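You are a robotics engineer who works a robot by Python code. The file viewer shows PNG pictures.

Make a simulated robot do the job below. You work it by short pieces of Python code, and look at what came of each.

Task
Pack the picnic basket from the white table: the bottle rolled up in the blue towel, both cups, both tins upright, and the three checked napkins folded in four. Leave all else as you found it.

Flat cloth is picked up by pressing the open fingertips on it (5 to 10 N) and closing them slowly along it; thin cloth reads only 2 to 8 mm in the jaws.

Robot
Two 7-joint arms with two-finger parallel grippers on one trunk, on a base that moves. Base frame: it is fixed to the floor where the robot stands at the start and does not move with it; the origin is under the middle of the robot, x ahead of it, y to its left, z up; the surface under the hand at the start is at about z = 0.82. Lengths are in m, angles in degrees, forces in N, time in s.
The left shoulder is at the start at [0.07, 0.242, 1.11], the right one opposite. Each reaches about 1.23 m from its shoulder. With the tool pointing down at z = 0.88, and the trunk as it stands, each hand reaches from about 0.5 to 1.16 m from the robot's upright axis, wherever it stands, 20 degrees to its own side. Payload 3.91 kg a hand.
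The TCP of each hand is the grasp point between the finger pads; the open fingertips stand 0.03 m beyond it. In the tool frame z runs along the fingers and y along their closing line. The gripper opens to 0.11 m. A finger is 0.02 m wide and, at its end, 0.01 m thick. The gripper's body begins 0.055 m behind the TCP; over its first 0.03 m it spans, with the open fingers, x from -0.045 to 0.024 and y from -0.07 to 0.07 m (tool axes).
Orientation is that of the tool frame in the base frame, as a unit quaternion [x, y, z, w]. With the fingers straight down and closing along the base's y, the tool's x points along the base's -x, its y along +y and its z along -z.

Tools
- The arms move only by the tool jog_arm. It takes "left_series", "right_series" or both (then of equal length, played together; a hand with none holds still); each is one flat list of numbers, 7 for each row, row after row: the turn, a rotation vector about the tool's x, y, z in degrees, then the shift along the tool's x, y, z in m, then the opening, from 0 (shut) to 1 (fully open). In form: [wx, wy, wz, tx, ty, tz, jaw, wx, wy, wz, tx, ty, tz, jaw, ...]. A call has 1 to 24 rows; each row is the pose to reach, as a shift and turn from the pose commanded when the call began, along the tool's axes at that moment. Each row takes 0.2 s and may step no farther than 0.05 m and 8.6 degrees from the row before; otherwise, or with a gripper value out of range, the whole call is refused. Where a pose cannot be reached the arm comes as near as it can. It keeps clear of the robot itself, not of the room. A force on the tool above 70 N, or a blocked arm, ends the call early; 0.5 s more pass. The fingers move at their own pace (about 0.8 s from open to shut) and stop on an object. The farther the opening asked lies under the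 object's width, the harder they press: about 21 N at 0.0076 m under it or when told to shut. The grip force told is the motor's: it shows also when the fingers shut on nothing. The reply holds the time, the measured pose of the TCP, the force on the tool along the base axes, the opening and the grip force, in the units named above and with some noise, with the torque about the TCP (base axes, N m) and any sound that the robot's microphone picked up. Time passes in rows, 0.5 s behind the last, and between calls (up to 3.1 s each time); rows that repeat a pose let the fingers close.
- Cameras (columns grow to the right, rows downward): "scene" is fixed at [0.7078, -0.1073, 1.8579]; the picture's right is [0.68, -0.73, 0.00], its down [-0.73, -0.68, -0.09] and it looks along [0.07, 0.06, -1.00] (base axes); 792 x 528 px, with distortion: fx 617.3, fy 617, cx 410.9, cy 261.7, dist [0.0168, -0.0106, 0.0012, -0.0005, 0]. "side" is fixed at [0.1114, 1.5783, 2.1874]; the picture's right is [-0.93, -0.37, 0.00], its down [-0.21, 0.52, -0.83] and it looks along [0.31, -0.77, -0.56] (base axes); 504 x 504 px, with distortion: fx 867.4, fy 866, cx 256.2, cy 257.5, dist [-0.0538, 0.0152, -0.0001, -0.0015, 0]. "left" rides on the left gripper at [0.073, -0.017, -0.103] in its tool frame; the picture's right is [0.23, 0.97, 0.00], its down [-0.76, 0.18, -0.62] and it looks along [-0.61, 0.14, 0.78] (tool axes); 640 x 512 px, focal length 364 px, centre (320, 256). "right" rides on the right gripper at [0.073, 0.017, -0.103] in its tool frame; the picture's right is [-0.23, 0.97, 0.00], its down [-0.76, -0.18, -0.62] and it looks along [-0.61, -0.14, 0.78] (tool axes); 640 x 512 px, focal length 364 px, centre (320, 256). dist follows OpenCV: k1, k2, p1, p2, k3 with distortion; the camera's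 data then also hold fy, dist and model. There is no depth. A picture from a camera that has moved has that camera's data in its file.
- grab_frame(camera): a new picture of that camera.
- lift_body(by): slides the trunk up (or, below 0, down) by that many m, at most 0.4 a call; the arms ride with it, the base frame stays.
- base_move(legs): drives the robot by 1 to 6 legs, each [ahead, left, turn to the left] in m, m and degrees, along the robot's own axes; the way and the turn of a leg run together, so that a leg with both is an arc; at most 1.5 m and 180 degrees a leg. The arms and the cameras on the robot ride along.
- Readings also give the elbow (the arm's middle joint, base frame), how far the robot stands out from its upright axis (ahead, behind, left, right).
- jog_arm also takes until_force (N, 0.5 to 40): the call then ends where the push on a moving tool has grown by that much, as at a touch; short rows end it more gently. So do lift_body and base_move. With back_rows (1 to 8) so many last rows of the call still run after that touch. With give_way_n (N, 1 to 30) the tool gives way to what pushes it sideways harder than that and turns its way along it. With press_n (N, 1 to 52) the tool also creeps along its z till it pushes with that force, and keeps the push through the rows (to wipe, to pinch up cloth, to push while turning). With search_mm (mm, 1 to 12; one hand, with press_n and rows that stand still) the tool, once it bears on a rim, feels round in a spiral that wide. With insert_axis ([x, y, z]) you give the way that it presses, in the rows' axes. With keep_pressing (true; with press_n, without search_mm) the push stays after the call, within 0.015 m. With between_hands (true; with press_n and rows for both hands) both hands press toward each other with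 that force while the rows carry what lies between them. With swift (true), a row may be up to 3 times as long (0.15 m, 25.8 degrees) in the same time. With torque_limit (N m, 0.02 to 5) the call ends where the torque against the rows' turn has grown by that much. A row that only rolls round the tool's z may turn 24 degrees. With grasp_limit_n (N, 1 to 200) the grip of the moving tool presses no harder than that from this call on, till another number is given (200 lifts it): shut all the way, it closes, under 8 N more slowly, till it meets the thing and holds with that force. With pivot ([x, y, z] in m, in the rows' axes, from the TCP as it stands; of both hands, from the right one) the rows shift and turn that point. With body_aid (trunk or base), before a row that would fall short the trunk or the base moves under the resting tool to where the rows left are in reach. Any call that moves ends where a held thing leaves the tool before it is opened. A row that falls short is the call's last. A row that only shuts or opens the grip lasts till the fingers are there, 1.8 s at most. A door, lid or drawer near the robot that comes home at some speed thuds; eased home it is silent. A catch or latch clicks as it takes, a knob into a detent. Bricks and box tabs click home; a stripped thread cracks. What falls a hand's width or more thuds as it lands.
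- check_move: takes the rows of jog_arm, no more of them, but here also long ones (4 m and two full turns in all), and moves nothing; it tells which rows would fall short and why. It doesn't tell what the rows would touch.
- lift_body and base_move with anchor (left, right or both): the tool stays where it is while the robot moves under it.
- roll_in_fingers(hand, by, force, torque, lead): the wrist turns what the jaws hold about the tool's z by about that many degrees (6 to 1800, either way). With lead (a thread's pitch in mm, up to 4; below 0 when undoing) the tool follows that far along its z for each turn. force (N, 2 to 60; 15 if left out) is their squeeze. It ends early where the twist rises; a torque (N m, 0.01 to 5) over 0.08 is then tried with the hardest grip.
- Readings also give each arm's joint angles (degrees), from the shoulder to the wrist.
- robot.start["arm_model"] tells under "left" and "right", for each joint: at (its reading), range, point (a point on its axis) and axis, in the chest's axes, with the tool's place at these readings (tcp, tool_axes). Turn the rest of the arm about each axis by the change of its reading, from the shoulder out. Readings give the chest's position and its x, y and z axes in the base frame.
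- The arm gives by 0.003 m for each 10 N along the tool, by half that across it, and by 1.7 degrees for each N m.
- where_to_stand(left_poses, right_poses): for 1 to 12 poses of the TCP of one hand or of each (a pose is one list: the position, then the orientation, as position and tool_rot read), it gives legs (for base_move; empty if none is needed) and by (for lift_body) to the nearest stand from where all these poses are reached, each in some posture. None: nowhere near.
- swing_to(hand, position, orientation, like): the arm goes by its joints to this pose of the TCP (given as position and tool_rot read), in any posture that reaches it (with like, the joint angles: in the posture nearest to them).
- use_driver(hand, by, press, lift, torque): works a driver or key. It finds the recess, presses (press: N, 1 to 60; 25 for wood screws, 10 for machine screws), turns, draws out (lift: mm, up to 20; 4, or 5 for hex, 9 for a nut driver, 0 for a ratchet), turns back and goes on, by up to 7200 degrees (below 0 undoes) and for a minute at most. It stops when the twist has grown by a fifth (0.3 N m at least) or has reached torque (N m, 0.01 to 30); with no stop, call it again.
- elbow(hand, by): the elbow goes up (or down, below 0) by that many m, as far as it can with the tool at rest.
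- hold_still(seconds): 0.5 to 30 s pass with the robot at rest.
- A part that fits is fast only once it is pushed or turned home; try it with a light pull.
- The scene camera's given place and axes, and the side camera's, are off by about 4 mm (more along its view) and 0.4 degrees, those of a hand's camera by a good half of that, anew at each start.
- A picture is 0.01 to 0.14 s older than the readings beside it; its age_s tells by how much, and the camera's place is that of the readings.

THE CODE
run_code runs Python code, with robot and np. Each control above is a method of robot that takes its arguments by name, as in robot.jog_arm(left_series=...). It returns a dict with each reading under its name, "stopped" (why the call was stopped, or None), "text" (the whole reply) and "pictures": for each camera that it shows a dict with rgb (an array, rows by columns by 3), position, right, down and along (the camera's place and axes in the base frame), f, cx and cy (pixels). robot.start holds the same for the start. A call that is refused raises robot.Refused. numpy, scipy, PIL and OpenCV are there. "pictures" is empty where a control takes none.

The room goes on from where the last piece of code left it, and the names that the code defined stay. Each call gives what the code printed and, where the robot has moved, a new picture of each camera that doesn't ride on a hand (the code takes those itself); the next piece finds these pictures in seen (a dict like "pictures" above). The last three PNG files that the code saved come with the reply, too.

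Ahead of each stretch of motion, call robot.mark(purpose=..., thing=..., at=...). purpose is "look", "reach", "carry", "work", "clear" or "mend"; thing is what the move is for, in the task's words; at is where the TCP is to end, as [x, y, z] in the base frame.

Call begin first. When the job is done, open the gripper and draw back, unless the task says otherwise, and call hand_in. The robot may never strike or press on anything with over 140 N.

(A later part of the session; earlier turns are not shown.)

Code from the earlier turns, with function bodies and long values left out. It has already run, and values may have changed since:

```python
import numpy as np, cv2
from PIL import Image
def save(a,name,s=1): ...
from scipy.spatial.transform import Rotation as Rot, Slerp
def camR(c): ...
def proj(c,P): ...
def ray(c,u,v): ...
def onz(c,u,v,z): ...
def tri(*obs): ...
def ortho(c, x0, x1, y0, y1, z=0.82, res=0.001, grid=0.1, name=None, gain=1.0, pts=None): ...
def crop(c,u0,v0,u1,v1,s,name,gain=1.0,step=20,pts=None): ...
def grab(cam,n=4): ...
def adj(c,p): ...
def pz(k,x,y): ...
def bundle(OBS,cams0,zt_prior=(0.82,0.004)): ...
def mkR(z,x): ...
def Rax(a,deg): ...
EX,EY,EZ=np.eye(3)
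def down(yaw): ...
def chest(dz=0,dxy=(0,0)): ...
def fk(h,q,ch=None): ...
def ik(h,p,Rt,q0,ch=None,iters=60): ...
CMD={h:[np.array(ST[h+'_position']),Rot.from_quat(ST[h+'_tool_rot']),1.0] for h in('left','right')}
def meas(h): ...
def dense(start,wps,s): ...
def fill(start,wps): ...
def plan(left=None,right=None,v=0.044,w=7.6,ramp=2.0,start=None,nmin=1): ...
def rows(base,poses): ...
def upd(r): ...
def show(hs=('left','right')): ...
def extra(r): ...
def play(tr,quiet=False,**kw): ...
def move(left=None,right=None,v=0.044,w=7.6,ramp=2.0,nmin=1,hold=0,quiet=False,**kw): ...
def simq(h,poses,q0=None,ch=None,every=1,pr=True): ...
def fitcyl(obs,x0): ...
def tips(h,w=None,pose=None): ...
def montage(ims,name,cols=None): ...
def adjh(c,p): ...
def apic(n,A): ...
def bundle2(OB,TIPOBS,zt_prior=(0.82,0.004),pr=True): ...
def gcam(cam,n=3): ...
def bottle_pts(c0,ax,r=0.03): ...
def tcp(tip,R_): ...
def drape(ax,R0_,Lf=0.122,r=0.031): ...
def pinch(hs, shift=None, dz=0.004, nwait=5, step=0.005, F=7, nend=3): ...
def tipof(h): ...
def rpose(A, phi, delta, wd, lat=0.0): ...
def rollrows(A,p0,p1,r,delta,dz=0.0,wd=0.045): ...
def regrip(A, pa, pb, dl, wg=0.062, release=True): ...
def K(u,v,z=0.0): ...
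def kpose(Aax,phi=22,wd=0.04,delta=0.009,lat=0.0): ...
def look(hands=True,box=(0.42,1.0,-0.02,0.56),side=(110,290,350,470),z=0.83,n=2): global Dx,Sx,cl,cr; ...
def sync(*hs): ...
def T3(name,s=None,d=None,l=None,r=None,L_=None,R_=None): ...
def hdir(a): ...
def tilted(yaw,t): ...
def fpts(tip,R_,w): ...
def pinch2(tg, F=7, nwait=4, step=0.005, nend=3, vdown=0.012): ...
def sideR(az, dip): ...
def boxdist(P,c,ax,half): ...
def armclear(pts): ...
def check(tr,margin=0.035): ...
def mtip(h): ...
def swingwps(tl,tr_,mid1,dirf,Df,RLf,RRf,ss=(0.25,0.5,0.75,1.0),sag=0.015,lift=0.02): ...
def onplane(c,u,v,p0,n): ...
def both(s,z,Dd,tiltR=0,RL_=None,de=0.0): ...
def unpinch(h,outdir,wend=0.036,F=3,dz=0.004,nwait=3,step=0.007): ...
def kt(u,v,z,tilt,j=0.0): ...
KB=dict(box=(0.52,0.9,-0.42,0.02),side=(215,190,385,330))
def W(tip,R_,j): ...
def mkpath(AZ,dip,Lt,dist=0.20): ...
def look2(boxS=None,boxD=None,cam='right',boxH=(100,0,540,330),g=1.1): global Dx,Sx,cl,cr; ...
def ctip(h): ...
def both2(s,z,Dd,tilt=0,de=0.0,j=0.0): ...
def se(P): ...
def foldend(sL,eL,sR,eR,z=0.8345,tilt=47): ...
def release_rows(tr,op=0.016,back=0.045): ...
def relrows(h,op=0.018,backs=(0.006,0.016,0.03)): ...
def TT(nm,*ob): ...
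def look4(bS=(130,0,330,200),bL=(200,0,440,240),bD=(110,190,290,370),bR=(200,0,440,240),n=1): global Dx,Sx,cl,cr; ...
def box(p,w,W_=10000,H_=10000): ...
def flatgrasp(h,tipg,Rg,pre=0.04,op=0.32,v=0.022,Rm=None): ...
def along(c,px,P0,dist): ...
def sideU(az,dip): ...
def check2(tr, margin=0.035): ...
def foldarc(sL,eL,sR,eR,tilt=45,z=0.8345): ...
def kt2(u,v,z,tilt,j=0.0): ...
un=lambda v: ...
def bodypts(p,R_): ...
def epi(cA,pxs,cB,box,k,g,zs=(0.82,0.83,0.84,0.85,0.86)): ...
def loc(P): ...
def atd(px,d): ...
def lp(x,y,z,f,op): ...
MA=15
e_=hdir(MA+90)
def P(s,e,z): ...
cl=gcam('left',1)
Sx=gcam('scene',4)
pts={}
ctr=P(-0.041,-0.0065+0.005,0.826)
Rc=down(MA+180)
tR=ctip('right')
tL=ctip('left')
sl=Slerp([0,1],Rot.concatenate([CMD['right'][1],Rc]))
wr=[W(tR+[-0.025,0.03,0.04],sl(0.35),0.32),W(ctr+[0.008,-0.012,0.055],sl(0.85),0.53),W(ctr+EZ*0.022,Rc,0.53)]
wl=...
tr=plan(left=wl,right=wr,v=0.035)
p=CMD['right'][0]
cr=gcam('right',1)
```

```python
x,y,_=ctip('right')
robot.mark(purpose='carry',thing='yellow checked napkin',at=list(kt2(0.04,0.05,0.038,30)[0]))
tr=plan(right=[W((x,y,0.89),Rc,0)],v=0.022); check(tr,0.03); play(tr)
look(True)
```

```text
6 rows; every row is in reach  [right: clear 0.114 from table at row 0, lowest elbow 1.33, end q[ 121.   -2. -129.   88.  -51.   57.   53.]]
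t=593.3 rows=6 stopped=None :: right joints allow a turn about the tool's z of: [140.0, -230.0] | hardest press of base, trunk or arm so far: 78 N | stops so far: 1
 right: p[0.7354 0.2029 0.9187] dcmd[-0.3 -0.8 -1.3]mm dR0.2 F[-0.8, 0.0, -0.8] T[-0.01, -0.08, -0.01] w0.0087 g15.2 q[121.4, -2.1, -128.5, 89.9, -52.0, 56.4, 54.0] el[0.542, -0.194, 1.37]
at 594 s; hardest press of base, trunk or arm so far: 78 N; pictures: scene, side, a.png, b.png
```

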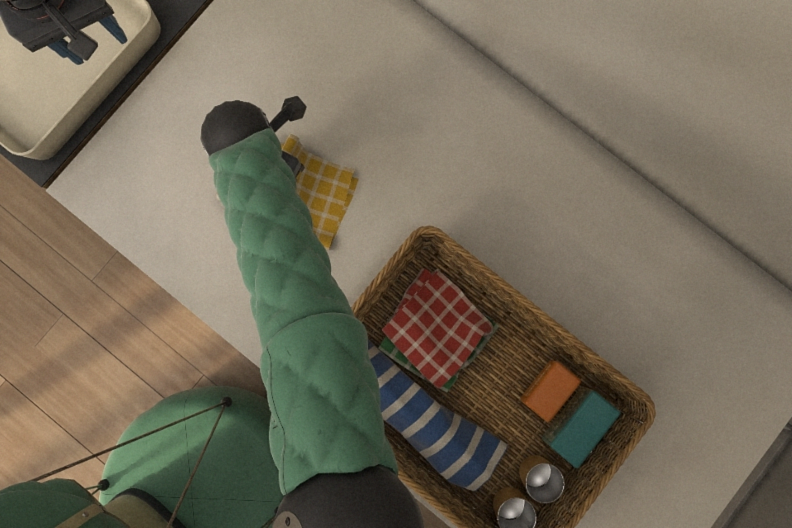

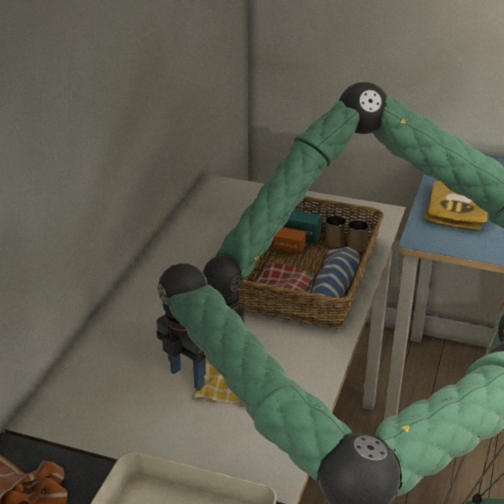

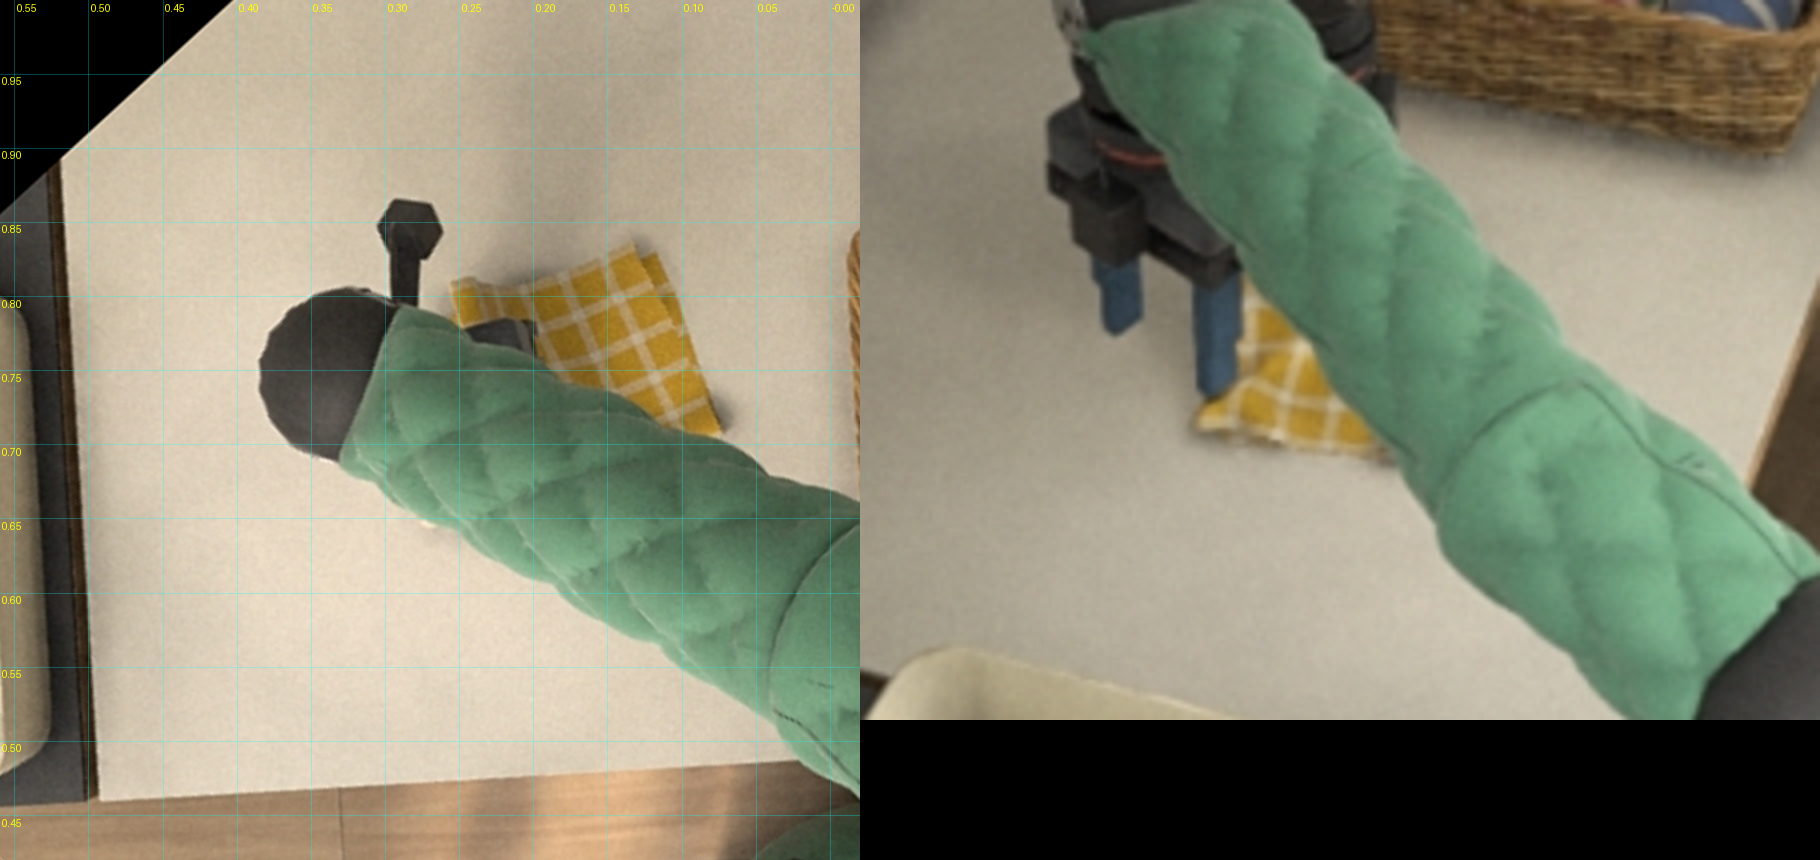

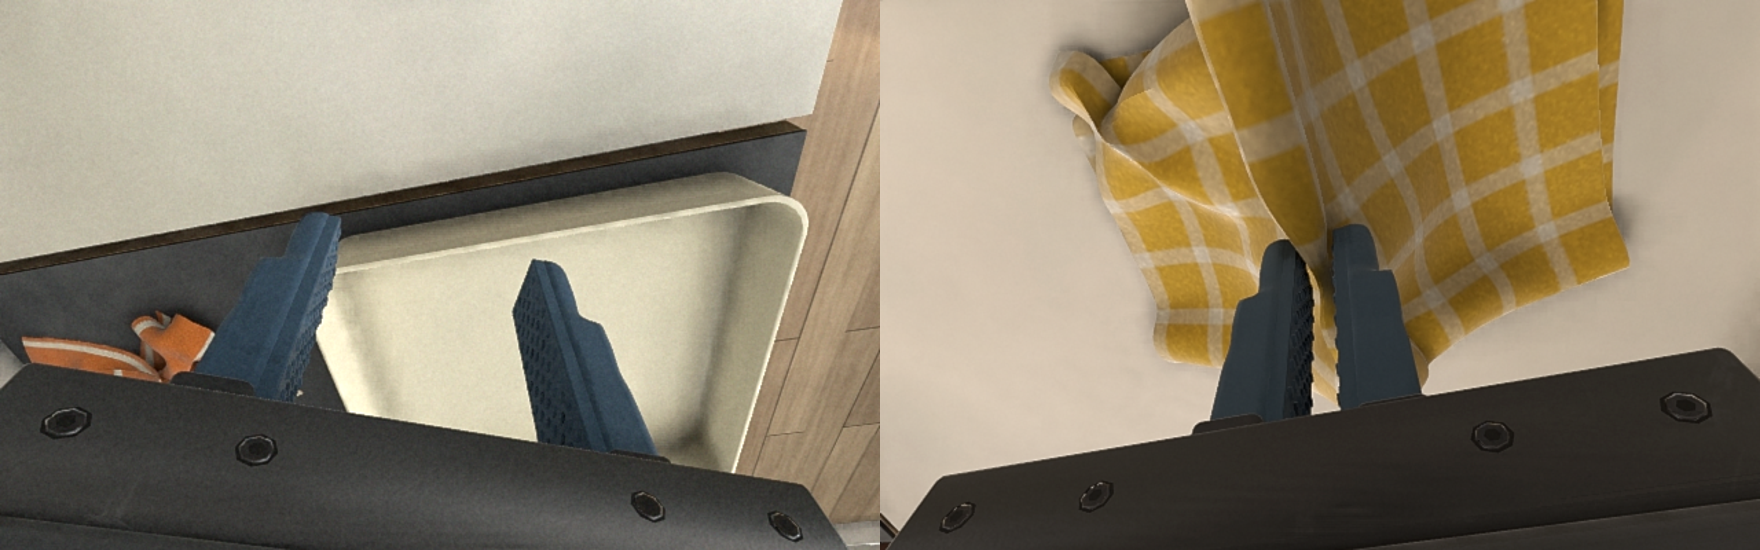

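```python
x,y,_=ctip('right')
tr=plan(right=[W((x,y,0.97),Rc,0),W((0.725,0.14,1.07),down(190),0),kt2(0.043,0.255,0.268,0),kt2(0.042,0.18,0.245,0),kt2(0.042,0.174,0.188,0)],v=0.032)
check(tr,0.025); play(tr)
look(True,**KB)
```

```text
18 rows; every row is in reach  [right: clear 0.160 from table at row 0, lowest elbow 1.37, end q[ 135.   25. -135.  106.  -53.   63.   53.]]
t=597.8 rows=18 stopped=None :: right joints allow a turn about the tool's z of: [130.0, -230.0] | hardest press of base, trunk or arm so far: 78 N | stops so far: 1
 right: p[ 0.7251 -0.0815  1.0433] dcmd[ 0.0712 -1.5167 -2.7   ]mm dR0.5 F[0.0, 0.3, -0.4] T[-0.03, 0.02, -0.01] w0.0087 g15.0 q[130.3, 29.3, -126.9, 107.5, -59.7, 67.8, 57.6] el[0.455, -0.481, 1.405]
at 599 s; hardest press of base, trunk or arm so far: 78 N; pictures: scene, side, a.png, b.png
```

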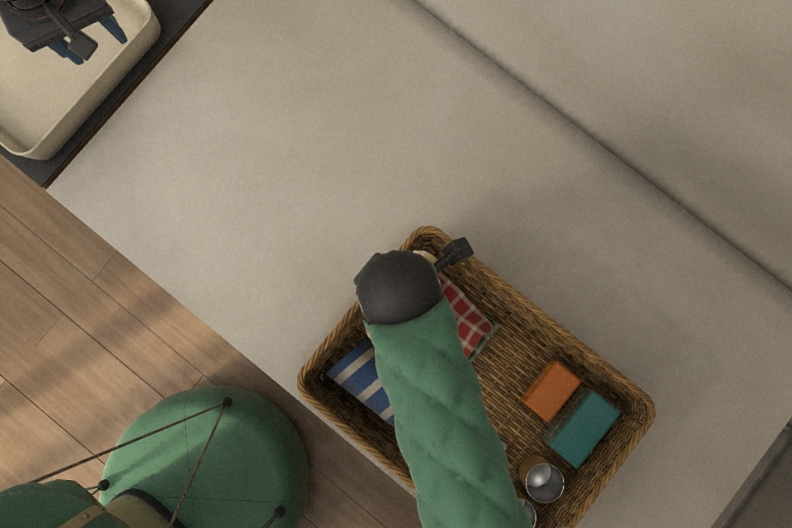

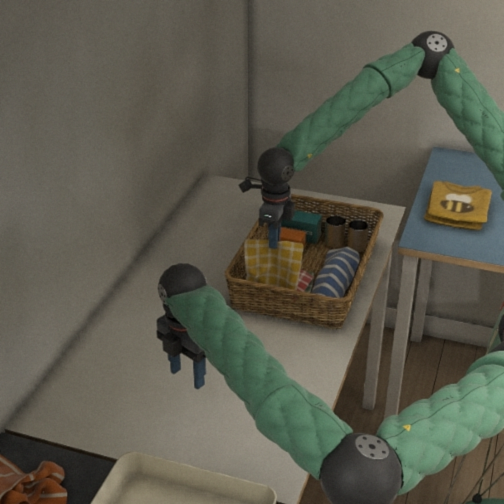

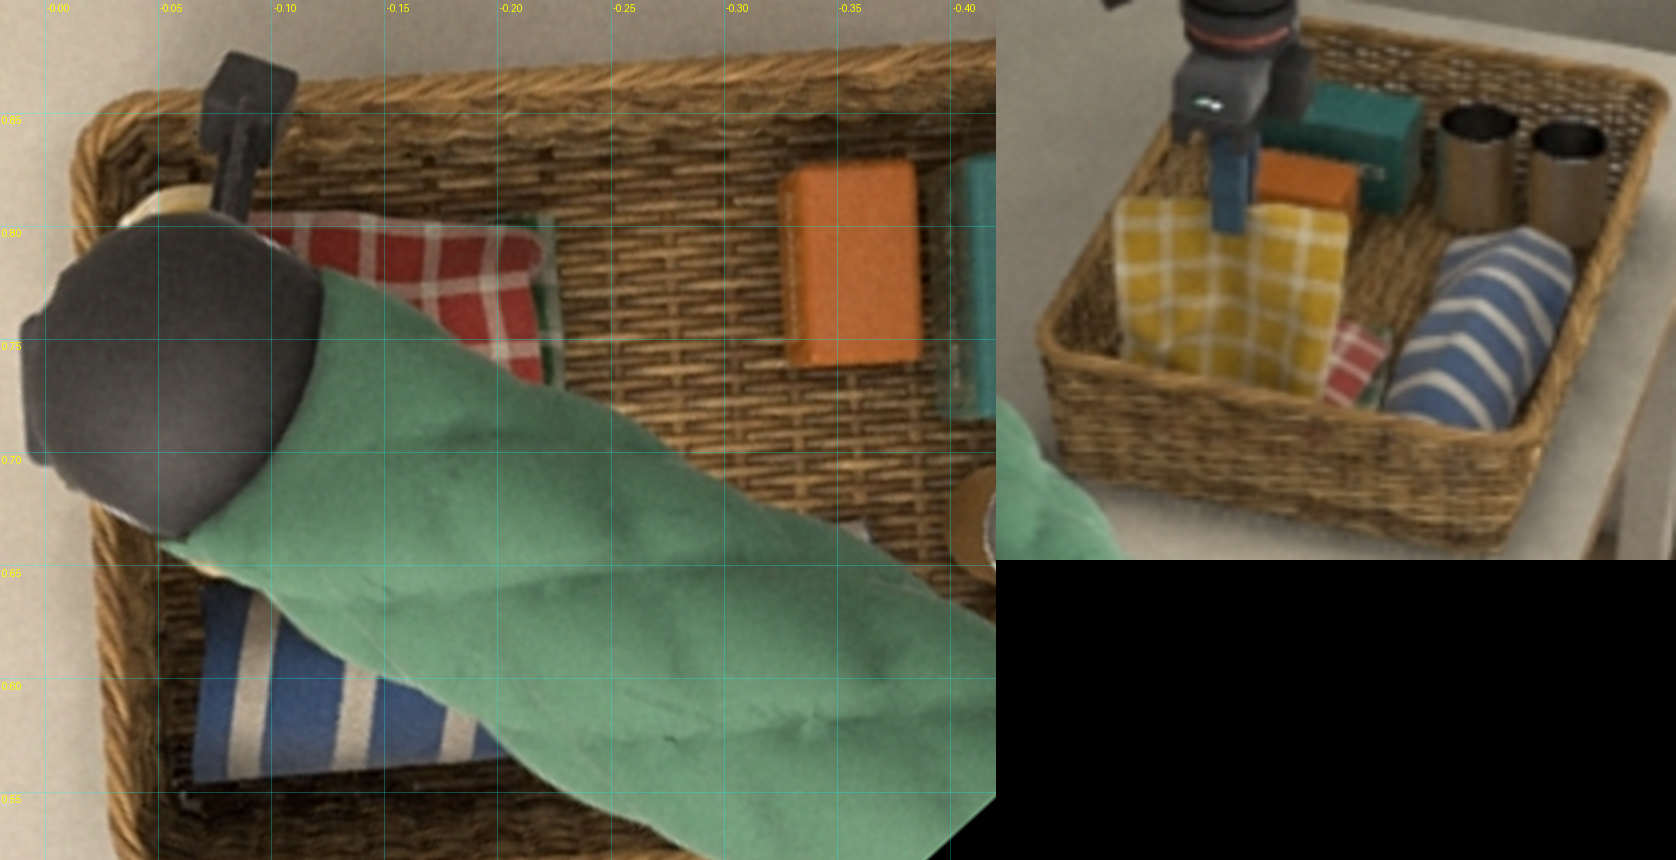

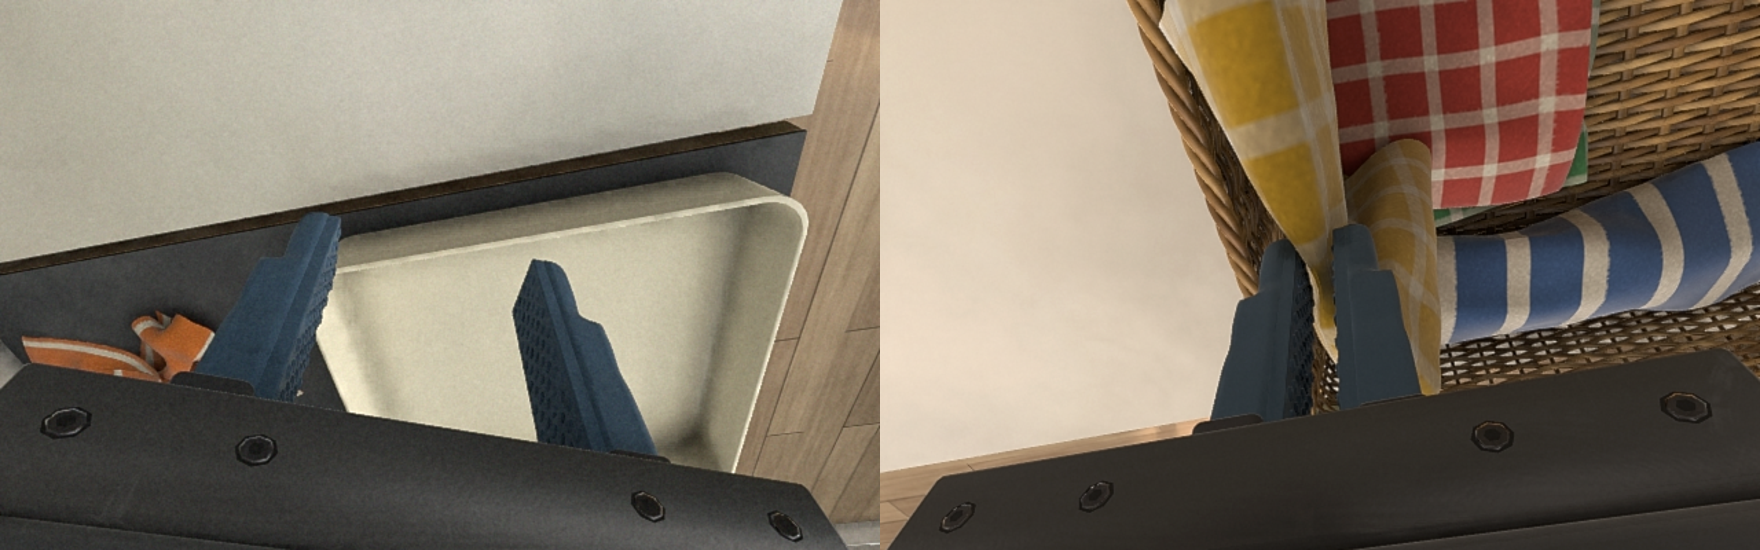

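```python
sync('right')
tr=plan(right=[kt2(0.041,0.18,0.148,2),kt2(0.04,0.152,0.13,8),kt2(0.04,0.125,0.11,14),kt2(0.04,0.088,0.077,22),kt2(0.04,0.052,0.042,30)],v=0.02,w=5)
check(tr,0.025); play(tr)
look(True,**KB)
```

```text
13 rows; every row is in reach  [right: clear 0.070 from basket at row 12, lowest elbow 1.22, end q[ 112.   53. -125.  108.  -55.   50.   34.]]
t=602.4 rows=13 stopped=None :: right joints allow a turn about the tool's z of: [150.0, -210.0] | hardest press of base, trunk or arm so far: 78 N | stops so far: 1
 right: p[ 0.7319 -0.216   0.8957] dcmd[ 1.4594  0.891  -0.2808]mm dR0.4 F[-0.7, 0.9, -0.7] T[-0.02, -0.09, -0.09] w0.0031 g3.1 q[112.9, 53.0, -124.4, 109.3, -56.4, 50.3, 34.4] el[0.401, -0.656, 1.225]
at 602 s; hardest press of base, trunk or arm so far: 78 N; pictures: scene, side, a.png, b.png
```

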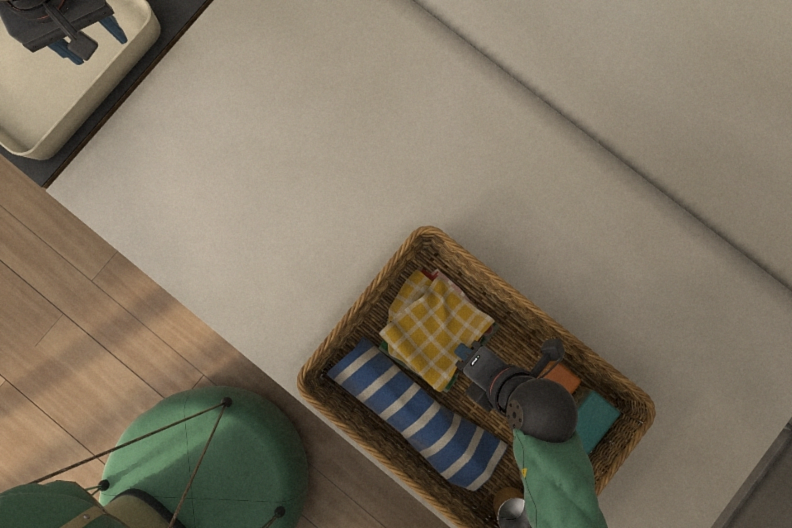

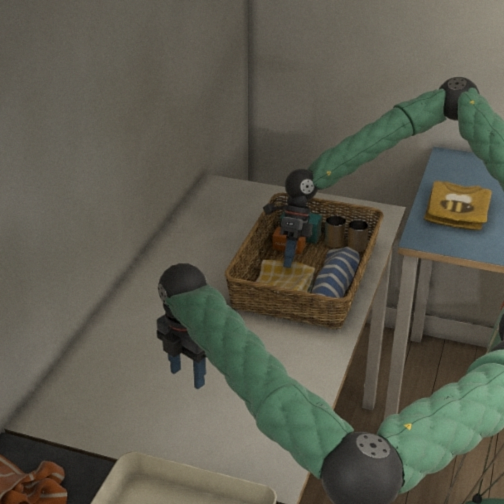

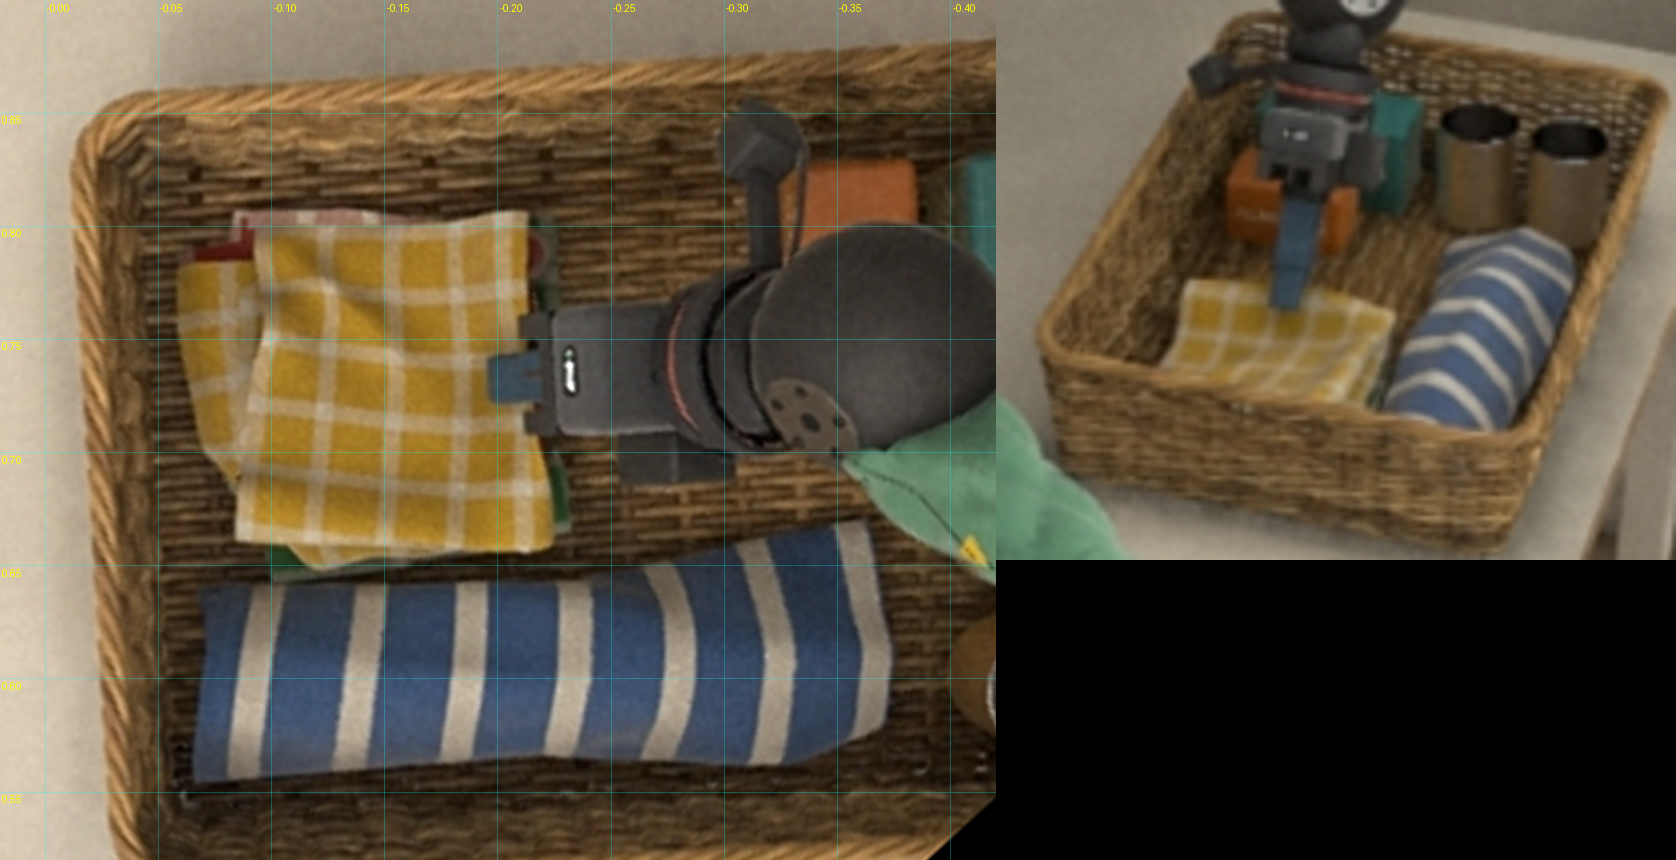

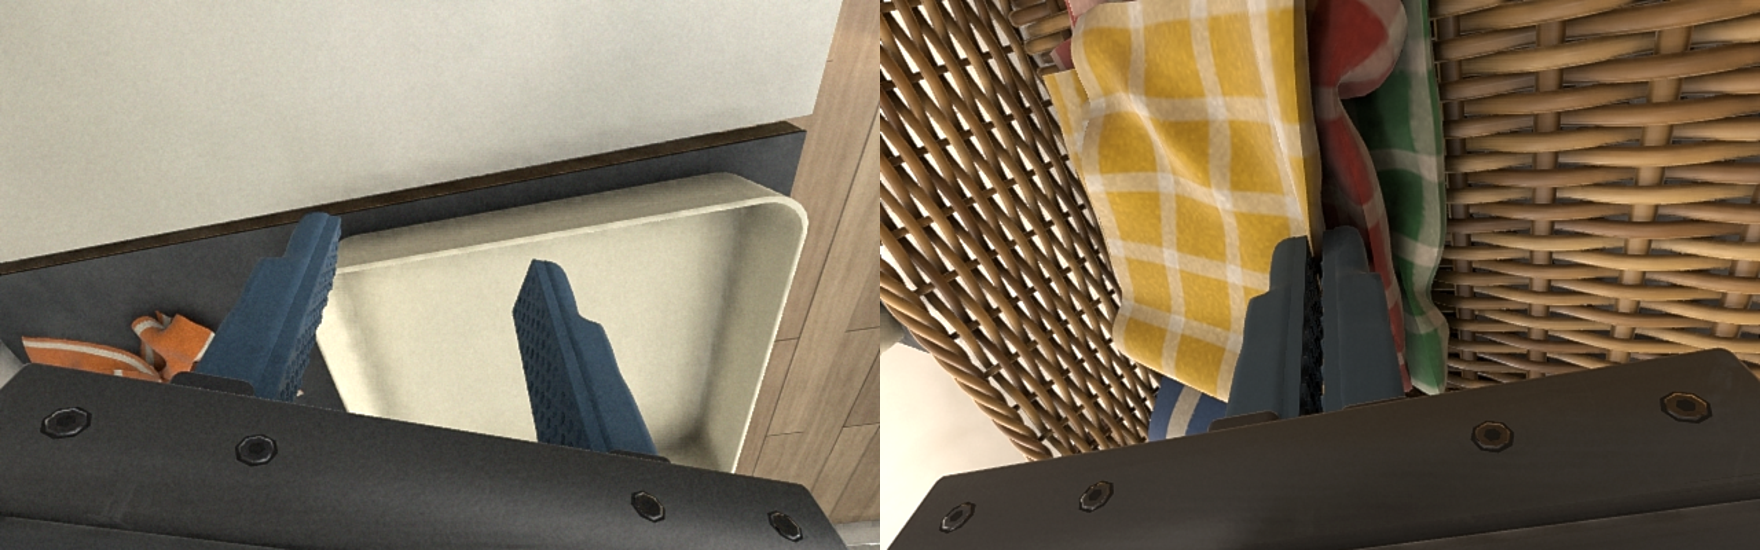

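```python
robot.mark(purpose='clear',thing='yellow checked napkin',at=list(kt2(0.0,-0.06,0.27,0)[0]))
t0=plan(right=[kt2(0.040,0.046,0.036,31)],v=0.01,ramp=0.5)['right']
sv=list(CMD['right']); CMD['right']=list(t0[-1]); rr=relrows('right',op=0.022); CMD['right']=sv
t1=plan(right=[kt2(0.04,0.012,0.11,20,0.3),kt2(0.03,-0.02,0.19,8,0.45),kt2(0.015,-0.06,0.24,0,0.6)],start={'right':rr[-1]},ramp=1.5,v=0.04)['right']
tr={'right':t0+rr+t1}
check(tr,0.025); play(tr)
Sx=gcam('scene',6); Dx=gcam('side',6); cr=gcam('right',2)
montage([ortho(Sx,0.62,0.84,-0.26,-0.03,z=0.855,res=0.00025,grid=0.02,gain=1.5),crop(Dx,240,240,330,310,10,None,1.7,step=10)],'a.png')
Image.fromarray(cr['rgb'][:400].astype(np.uint8)).resize((1280,800),Image.BICUBIC).save('b.png')
```

```text
15 rows; every row is in reach  [right: clear 0.063 from basket at row 1, lowest elbow 1.22, end q[ 136.   51. -130.  108.  -65.   81.   42.]]
t=606.1 rows=15 stopped=None :: right joints allow a turn about the tool's z of: [130.0, -220.0] | hardest press of base, trunk or arm so far: 78 N | stops so far: 1
 right: p[ 0.7119 -0.3157  1.0972] dcmd[ 1.1772 -0.599  -0.8   ]mm dR0.3 F[-0.4, 0.5, -0.7] T[-0.07, -0.04, -0.01] w0.066 g0.0 q[132.1, 53.9, -123.2, 109.5, -67.5, 84.5, 44.3] el[0.339, -0.661, 1.322]
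at 606 s; hardest press of base, trunk or arm so far: 78 N; pictures: scene, side, a.png, b.png
```

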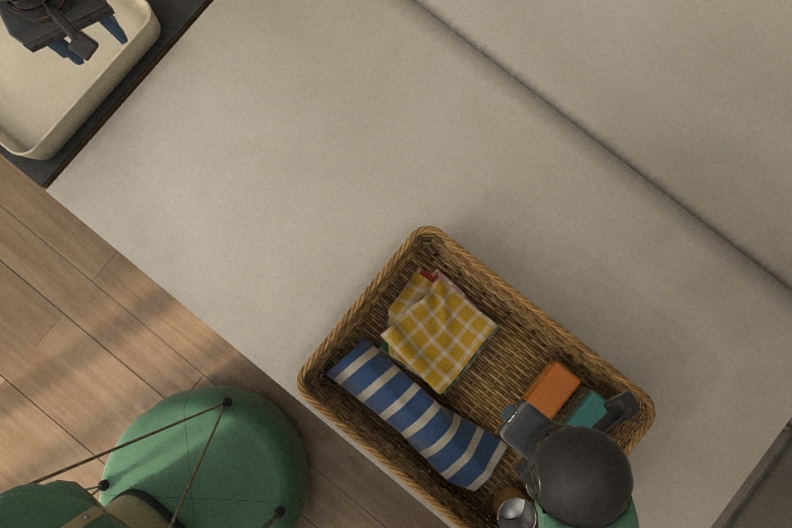

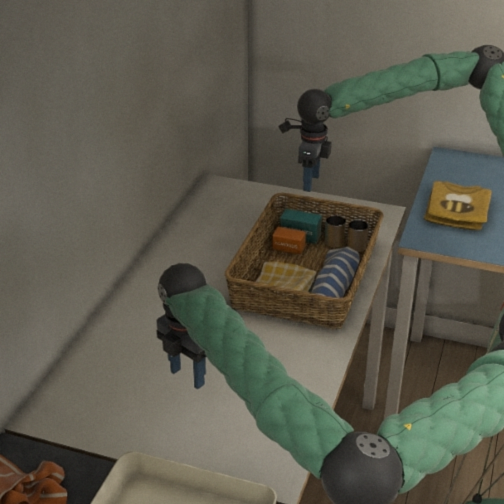

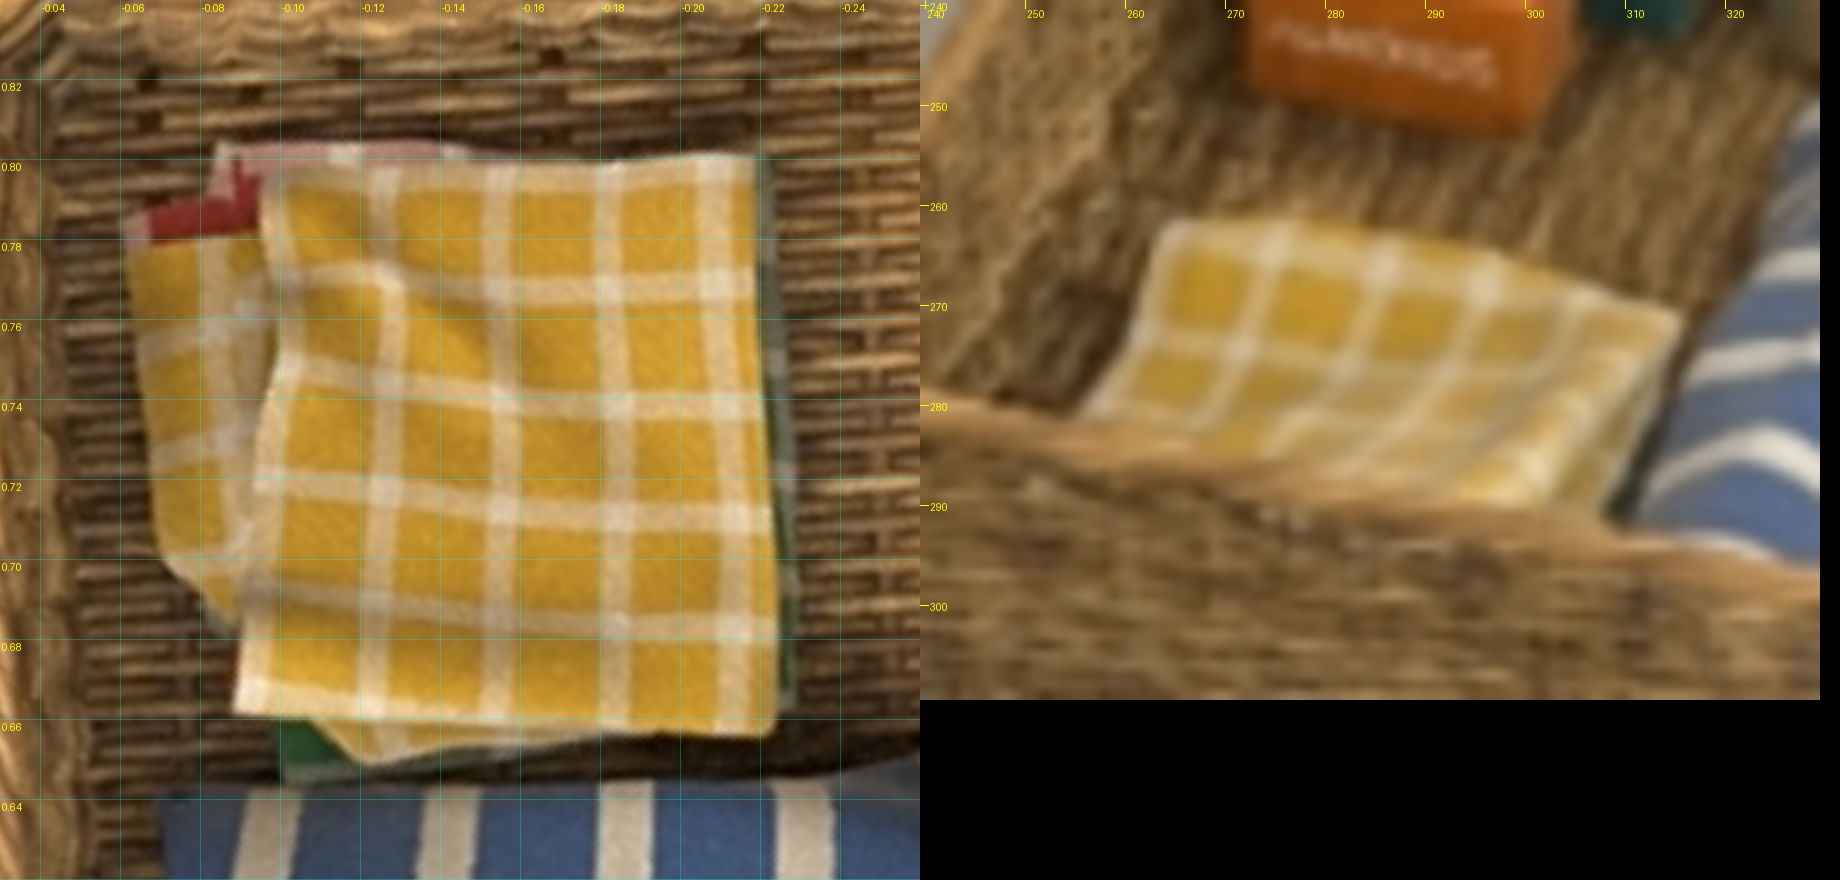

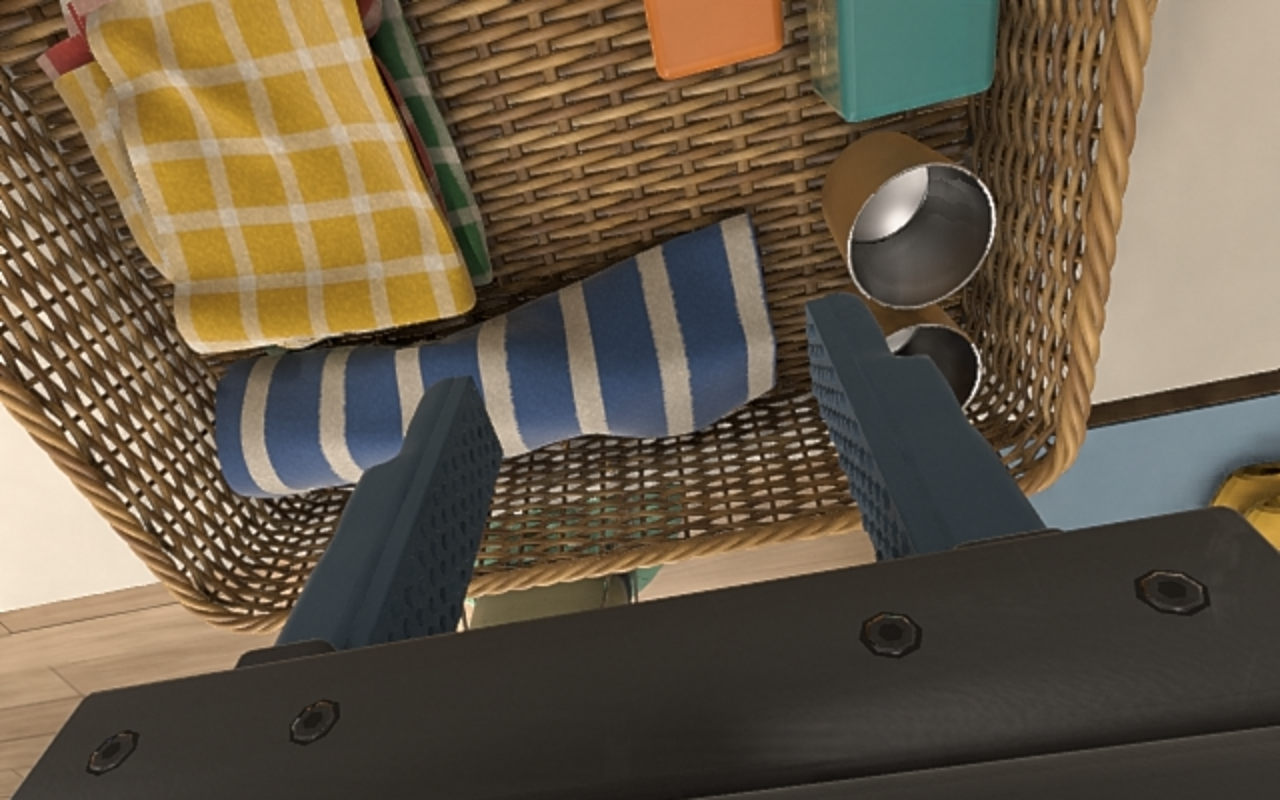

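```python
S0=robot.start['pictures']['scene']['rgb']; D0=robot.start['pictures']['side']['rgb']
g=lambda a,k: Image.fromarray(np.clip(a*k,0,255).astype(np.uint8))
montage([g(S0,1.35).resize((950,633),Image.BICUBIC),g(Sx['rgb'],1.35).resize((950,633),Image.BICUBIC)],'a.png')
montage([g(D0,1.5).resize((950,950),Image.BICUBIC),g(Dx['rgb'],1.5).resize((950,950),Image.BICUBIC)],'b.png')
```

```text
at 606 s; hardest press of base, trunk or arm so far: 78 N; pictures: a.png, b.png
```

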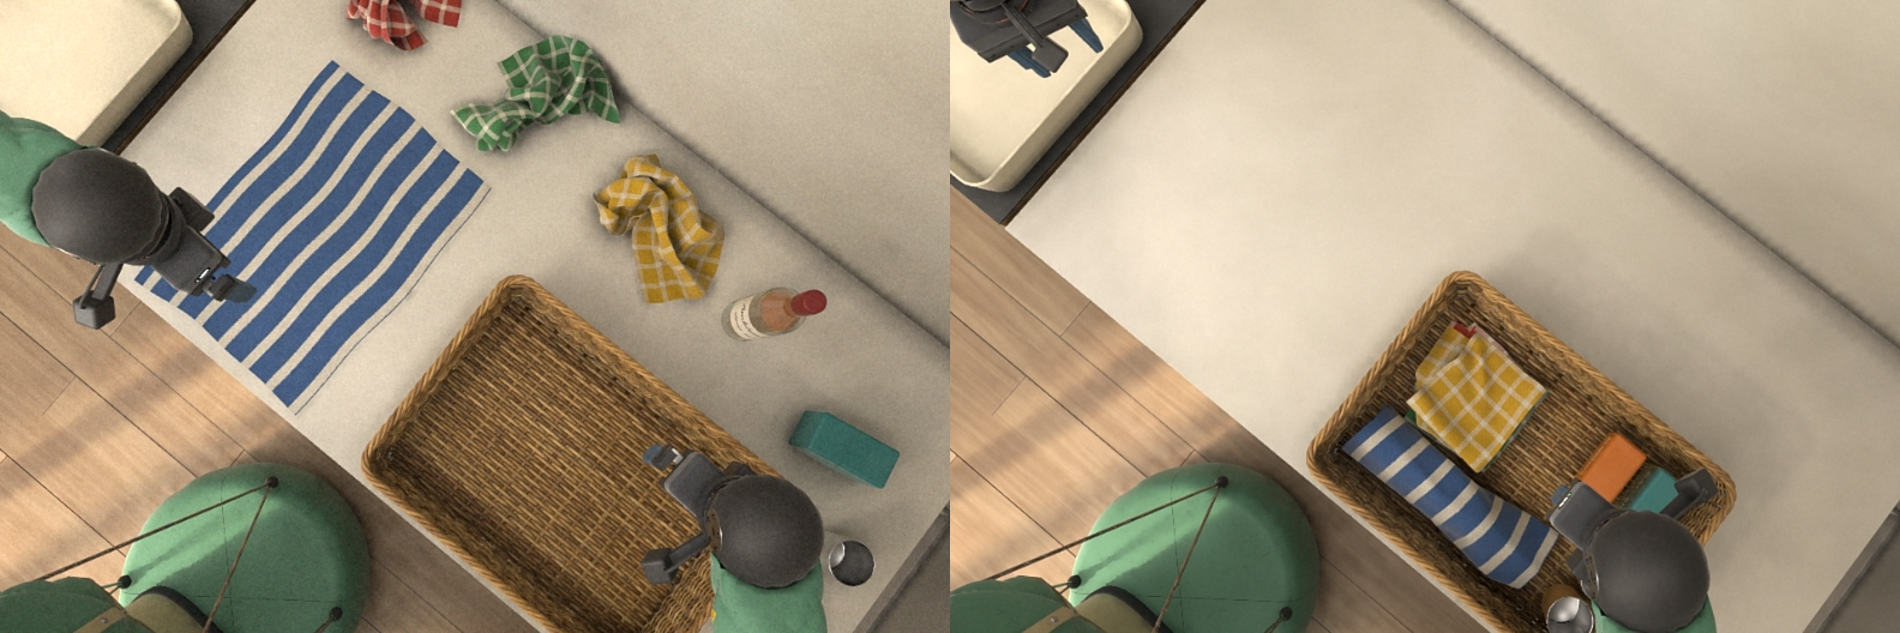

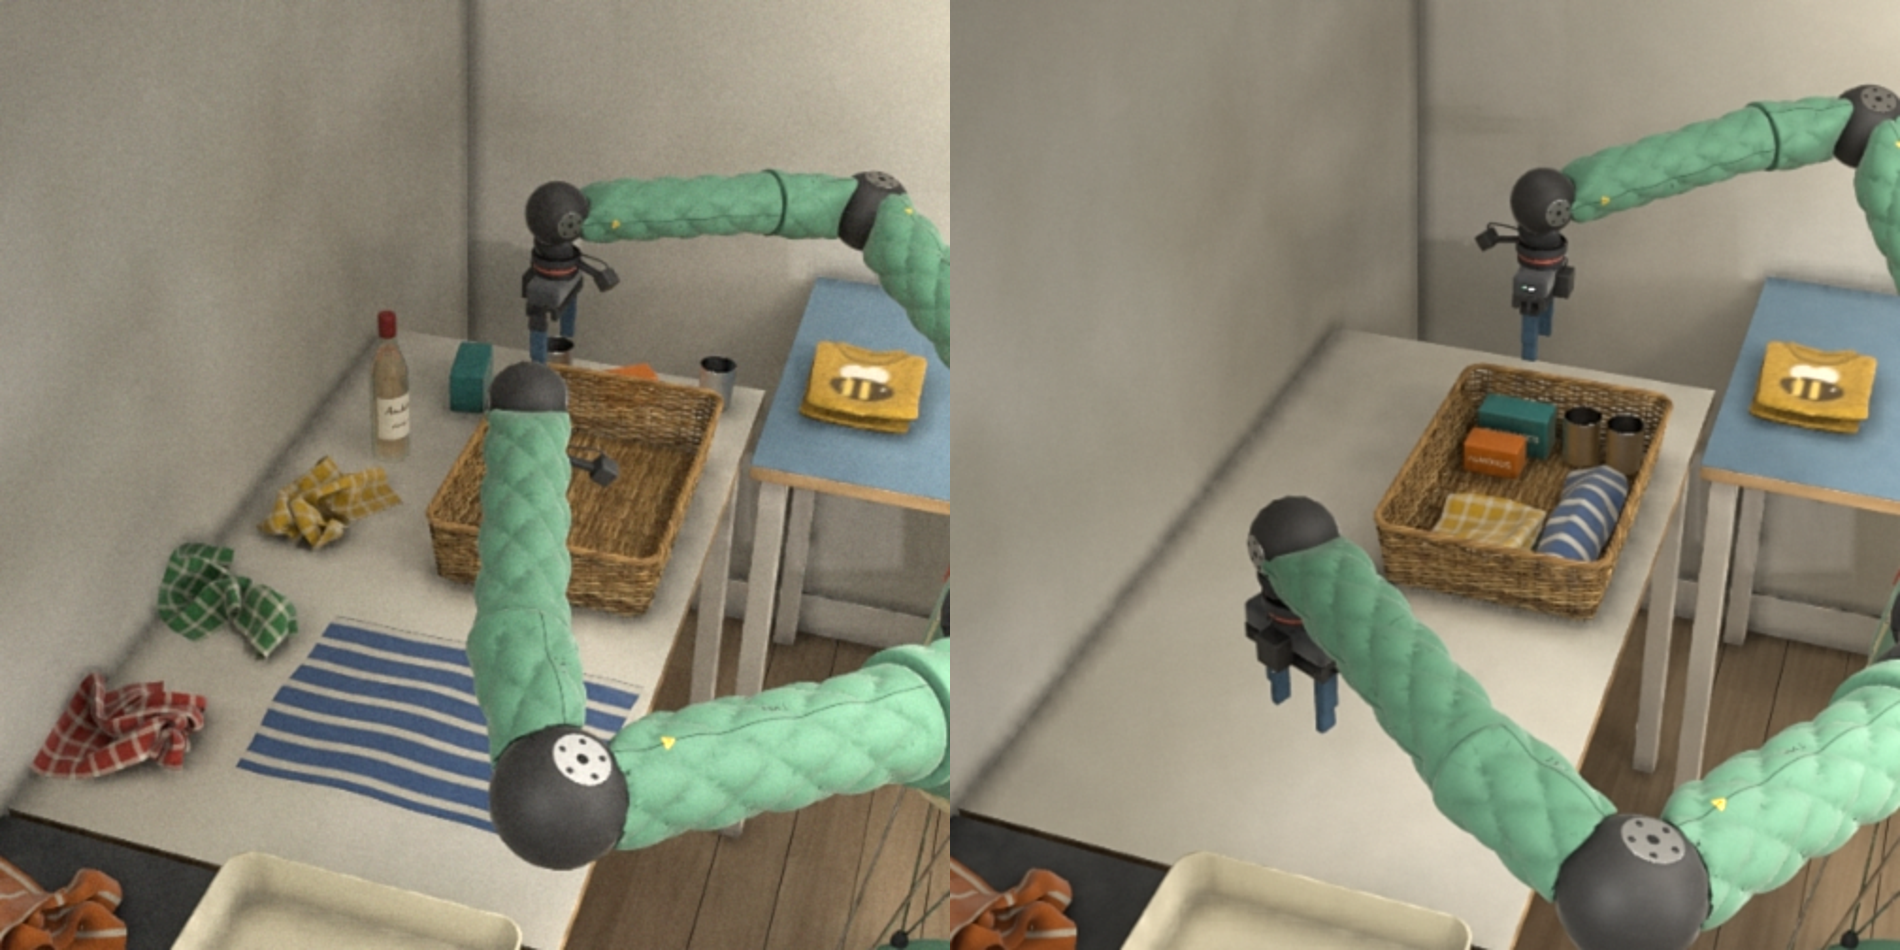

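Request:
hand_in()

```text
Handed in.
```

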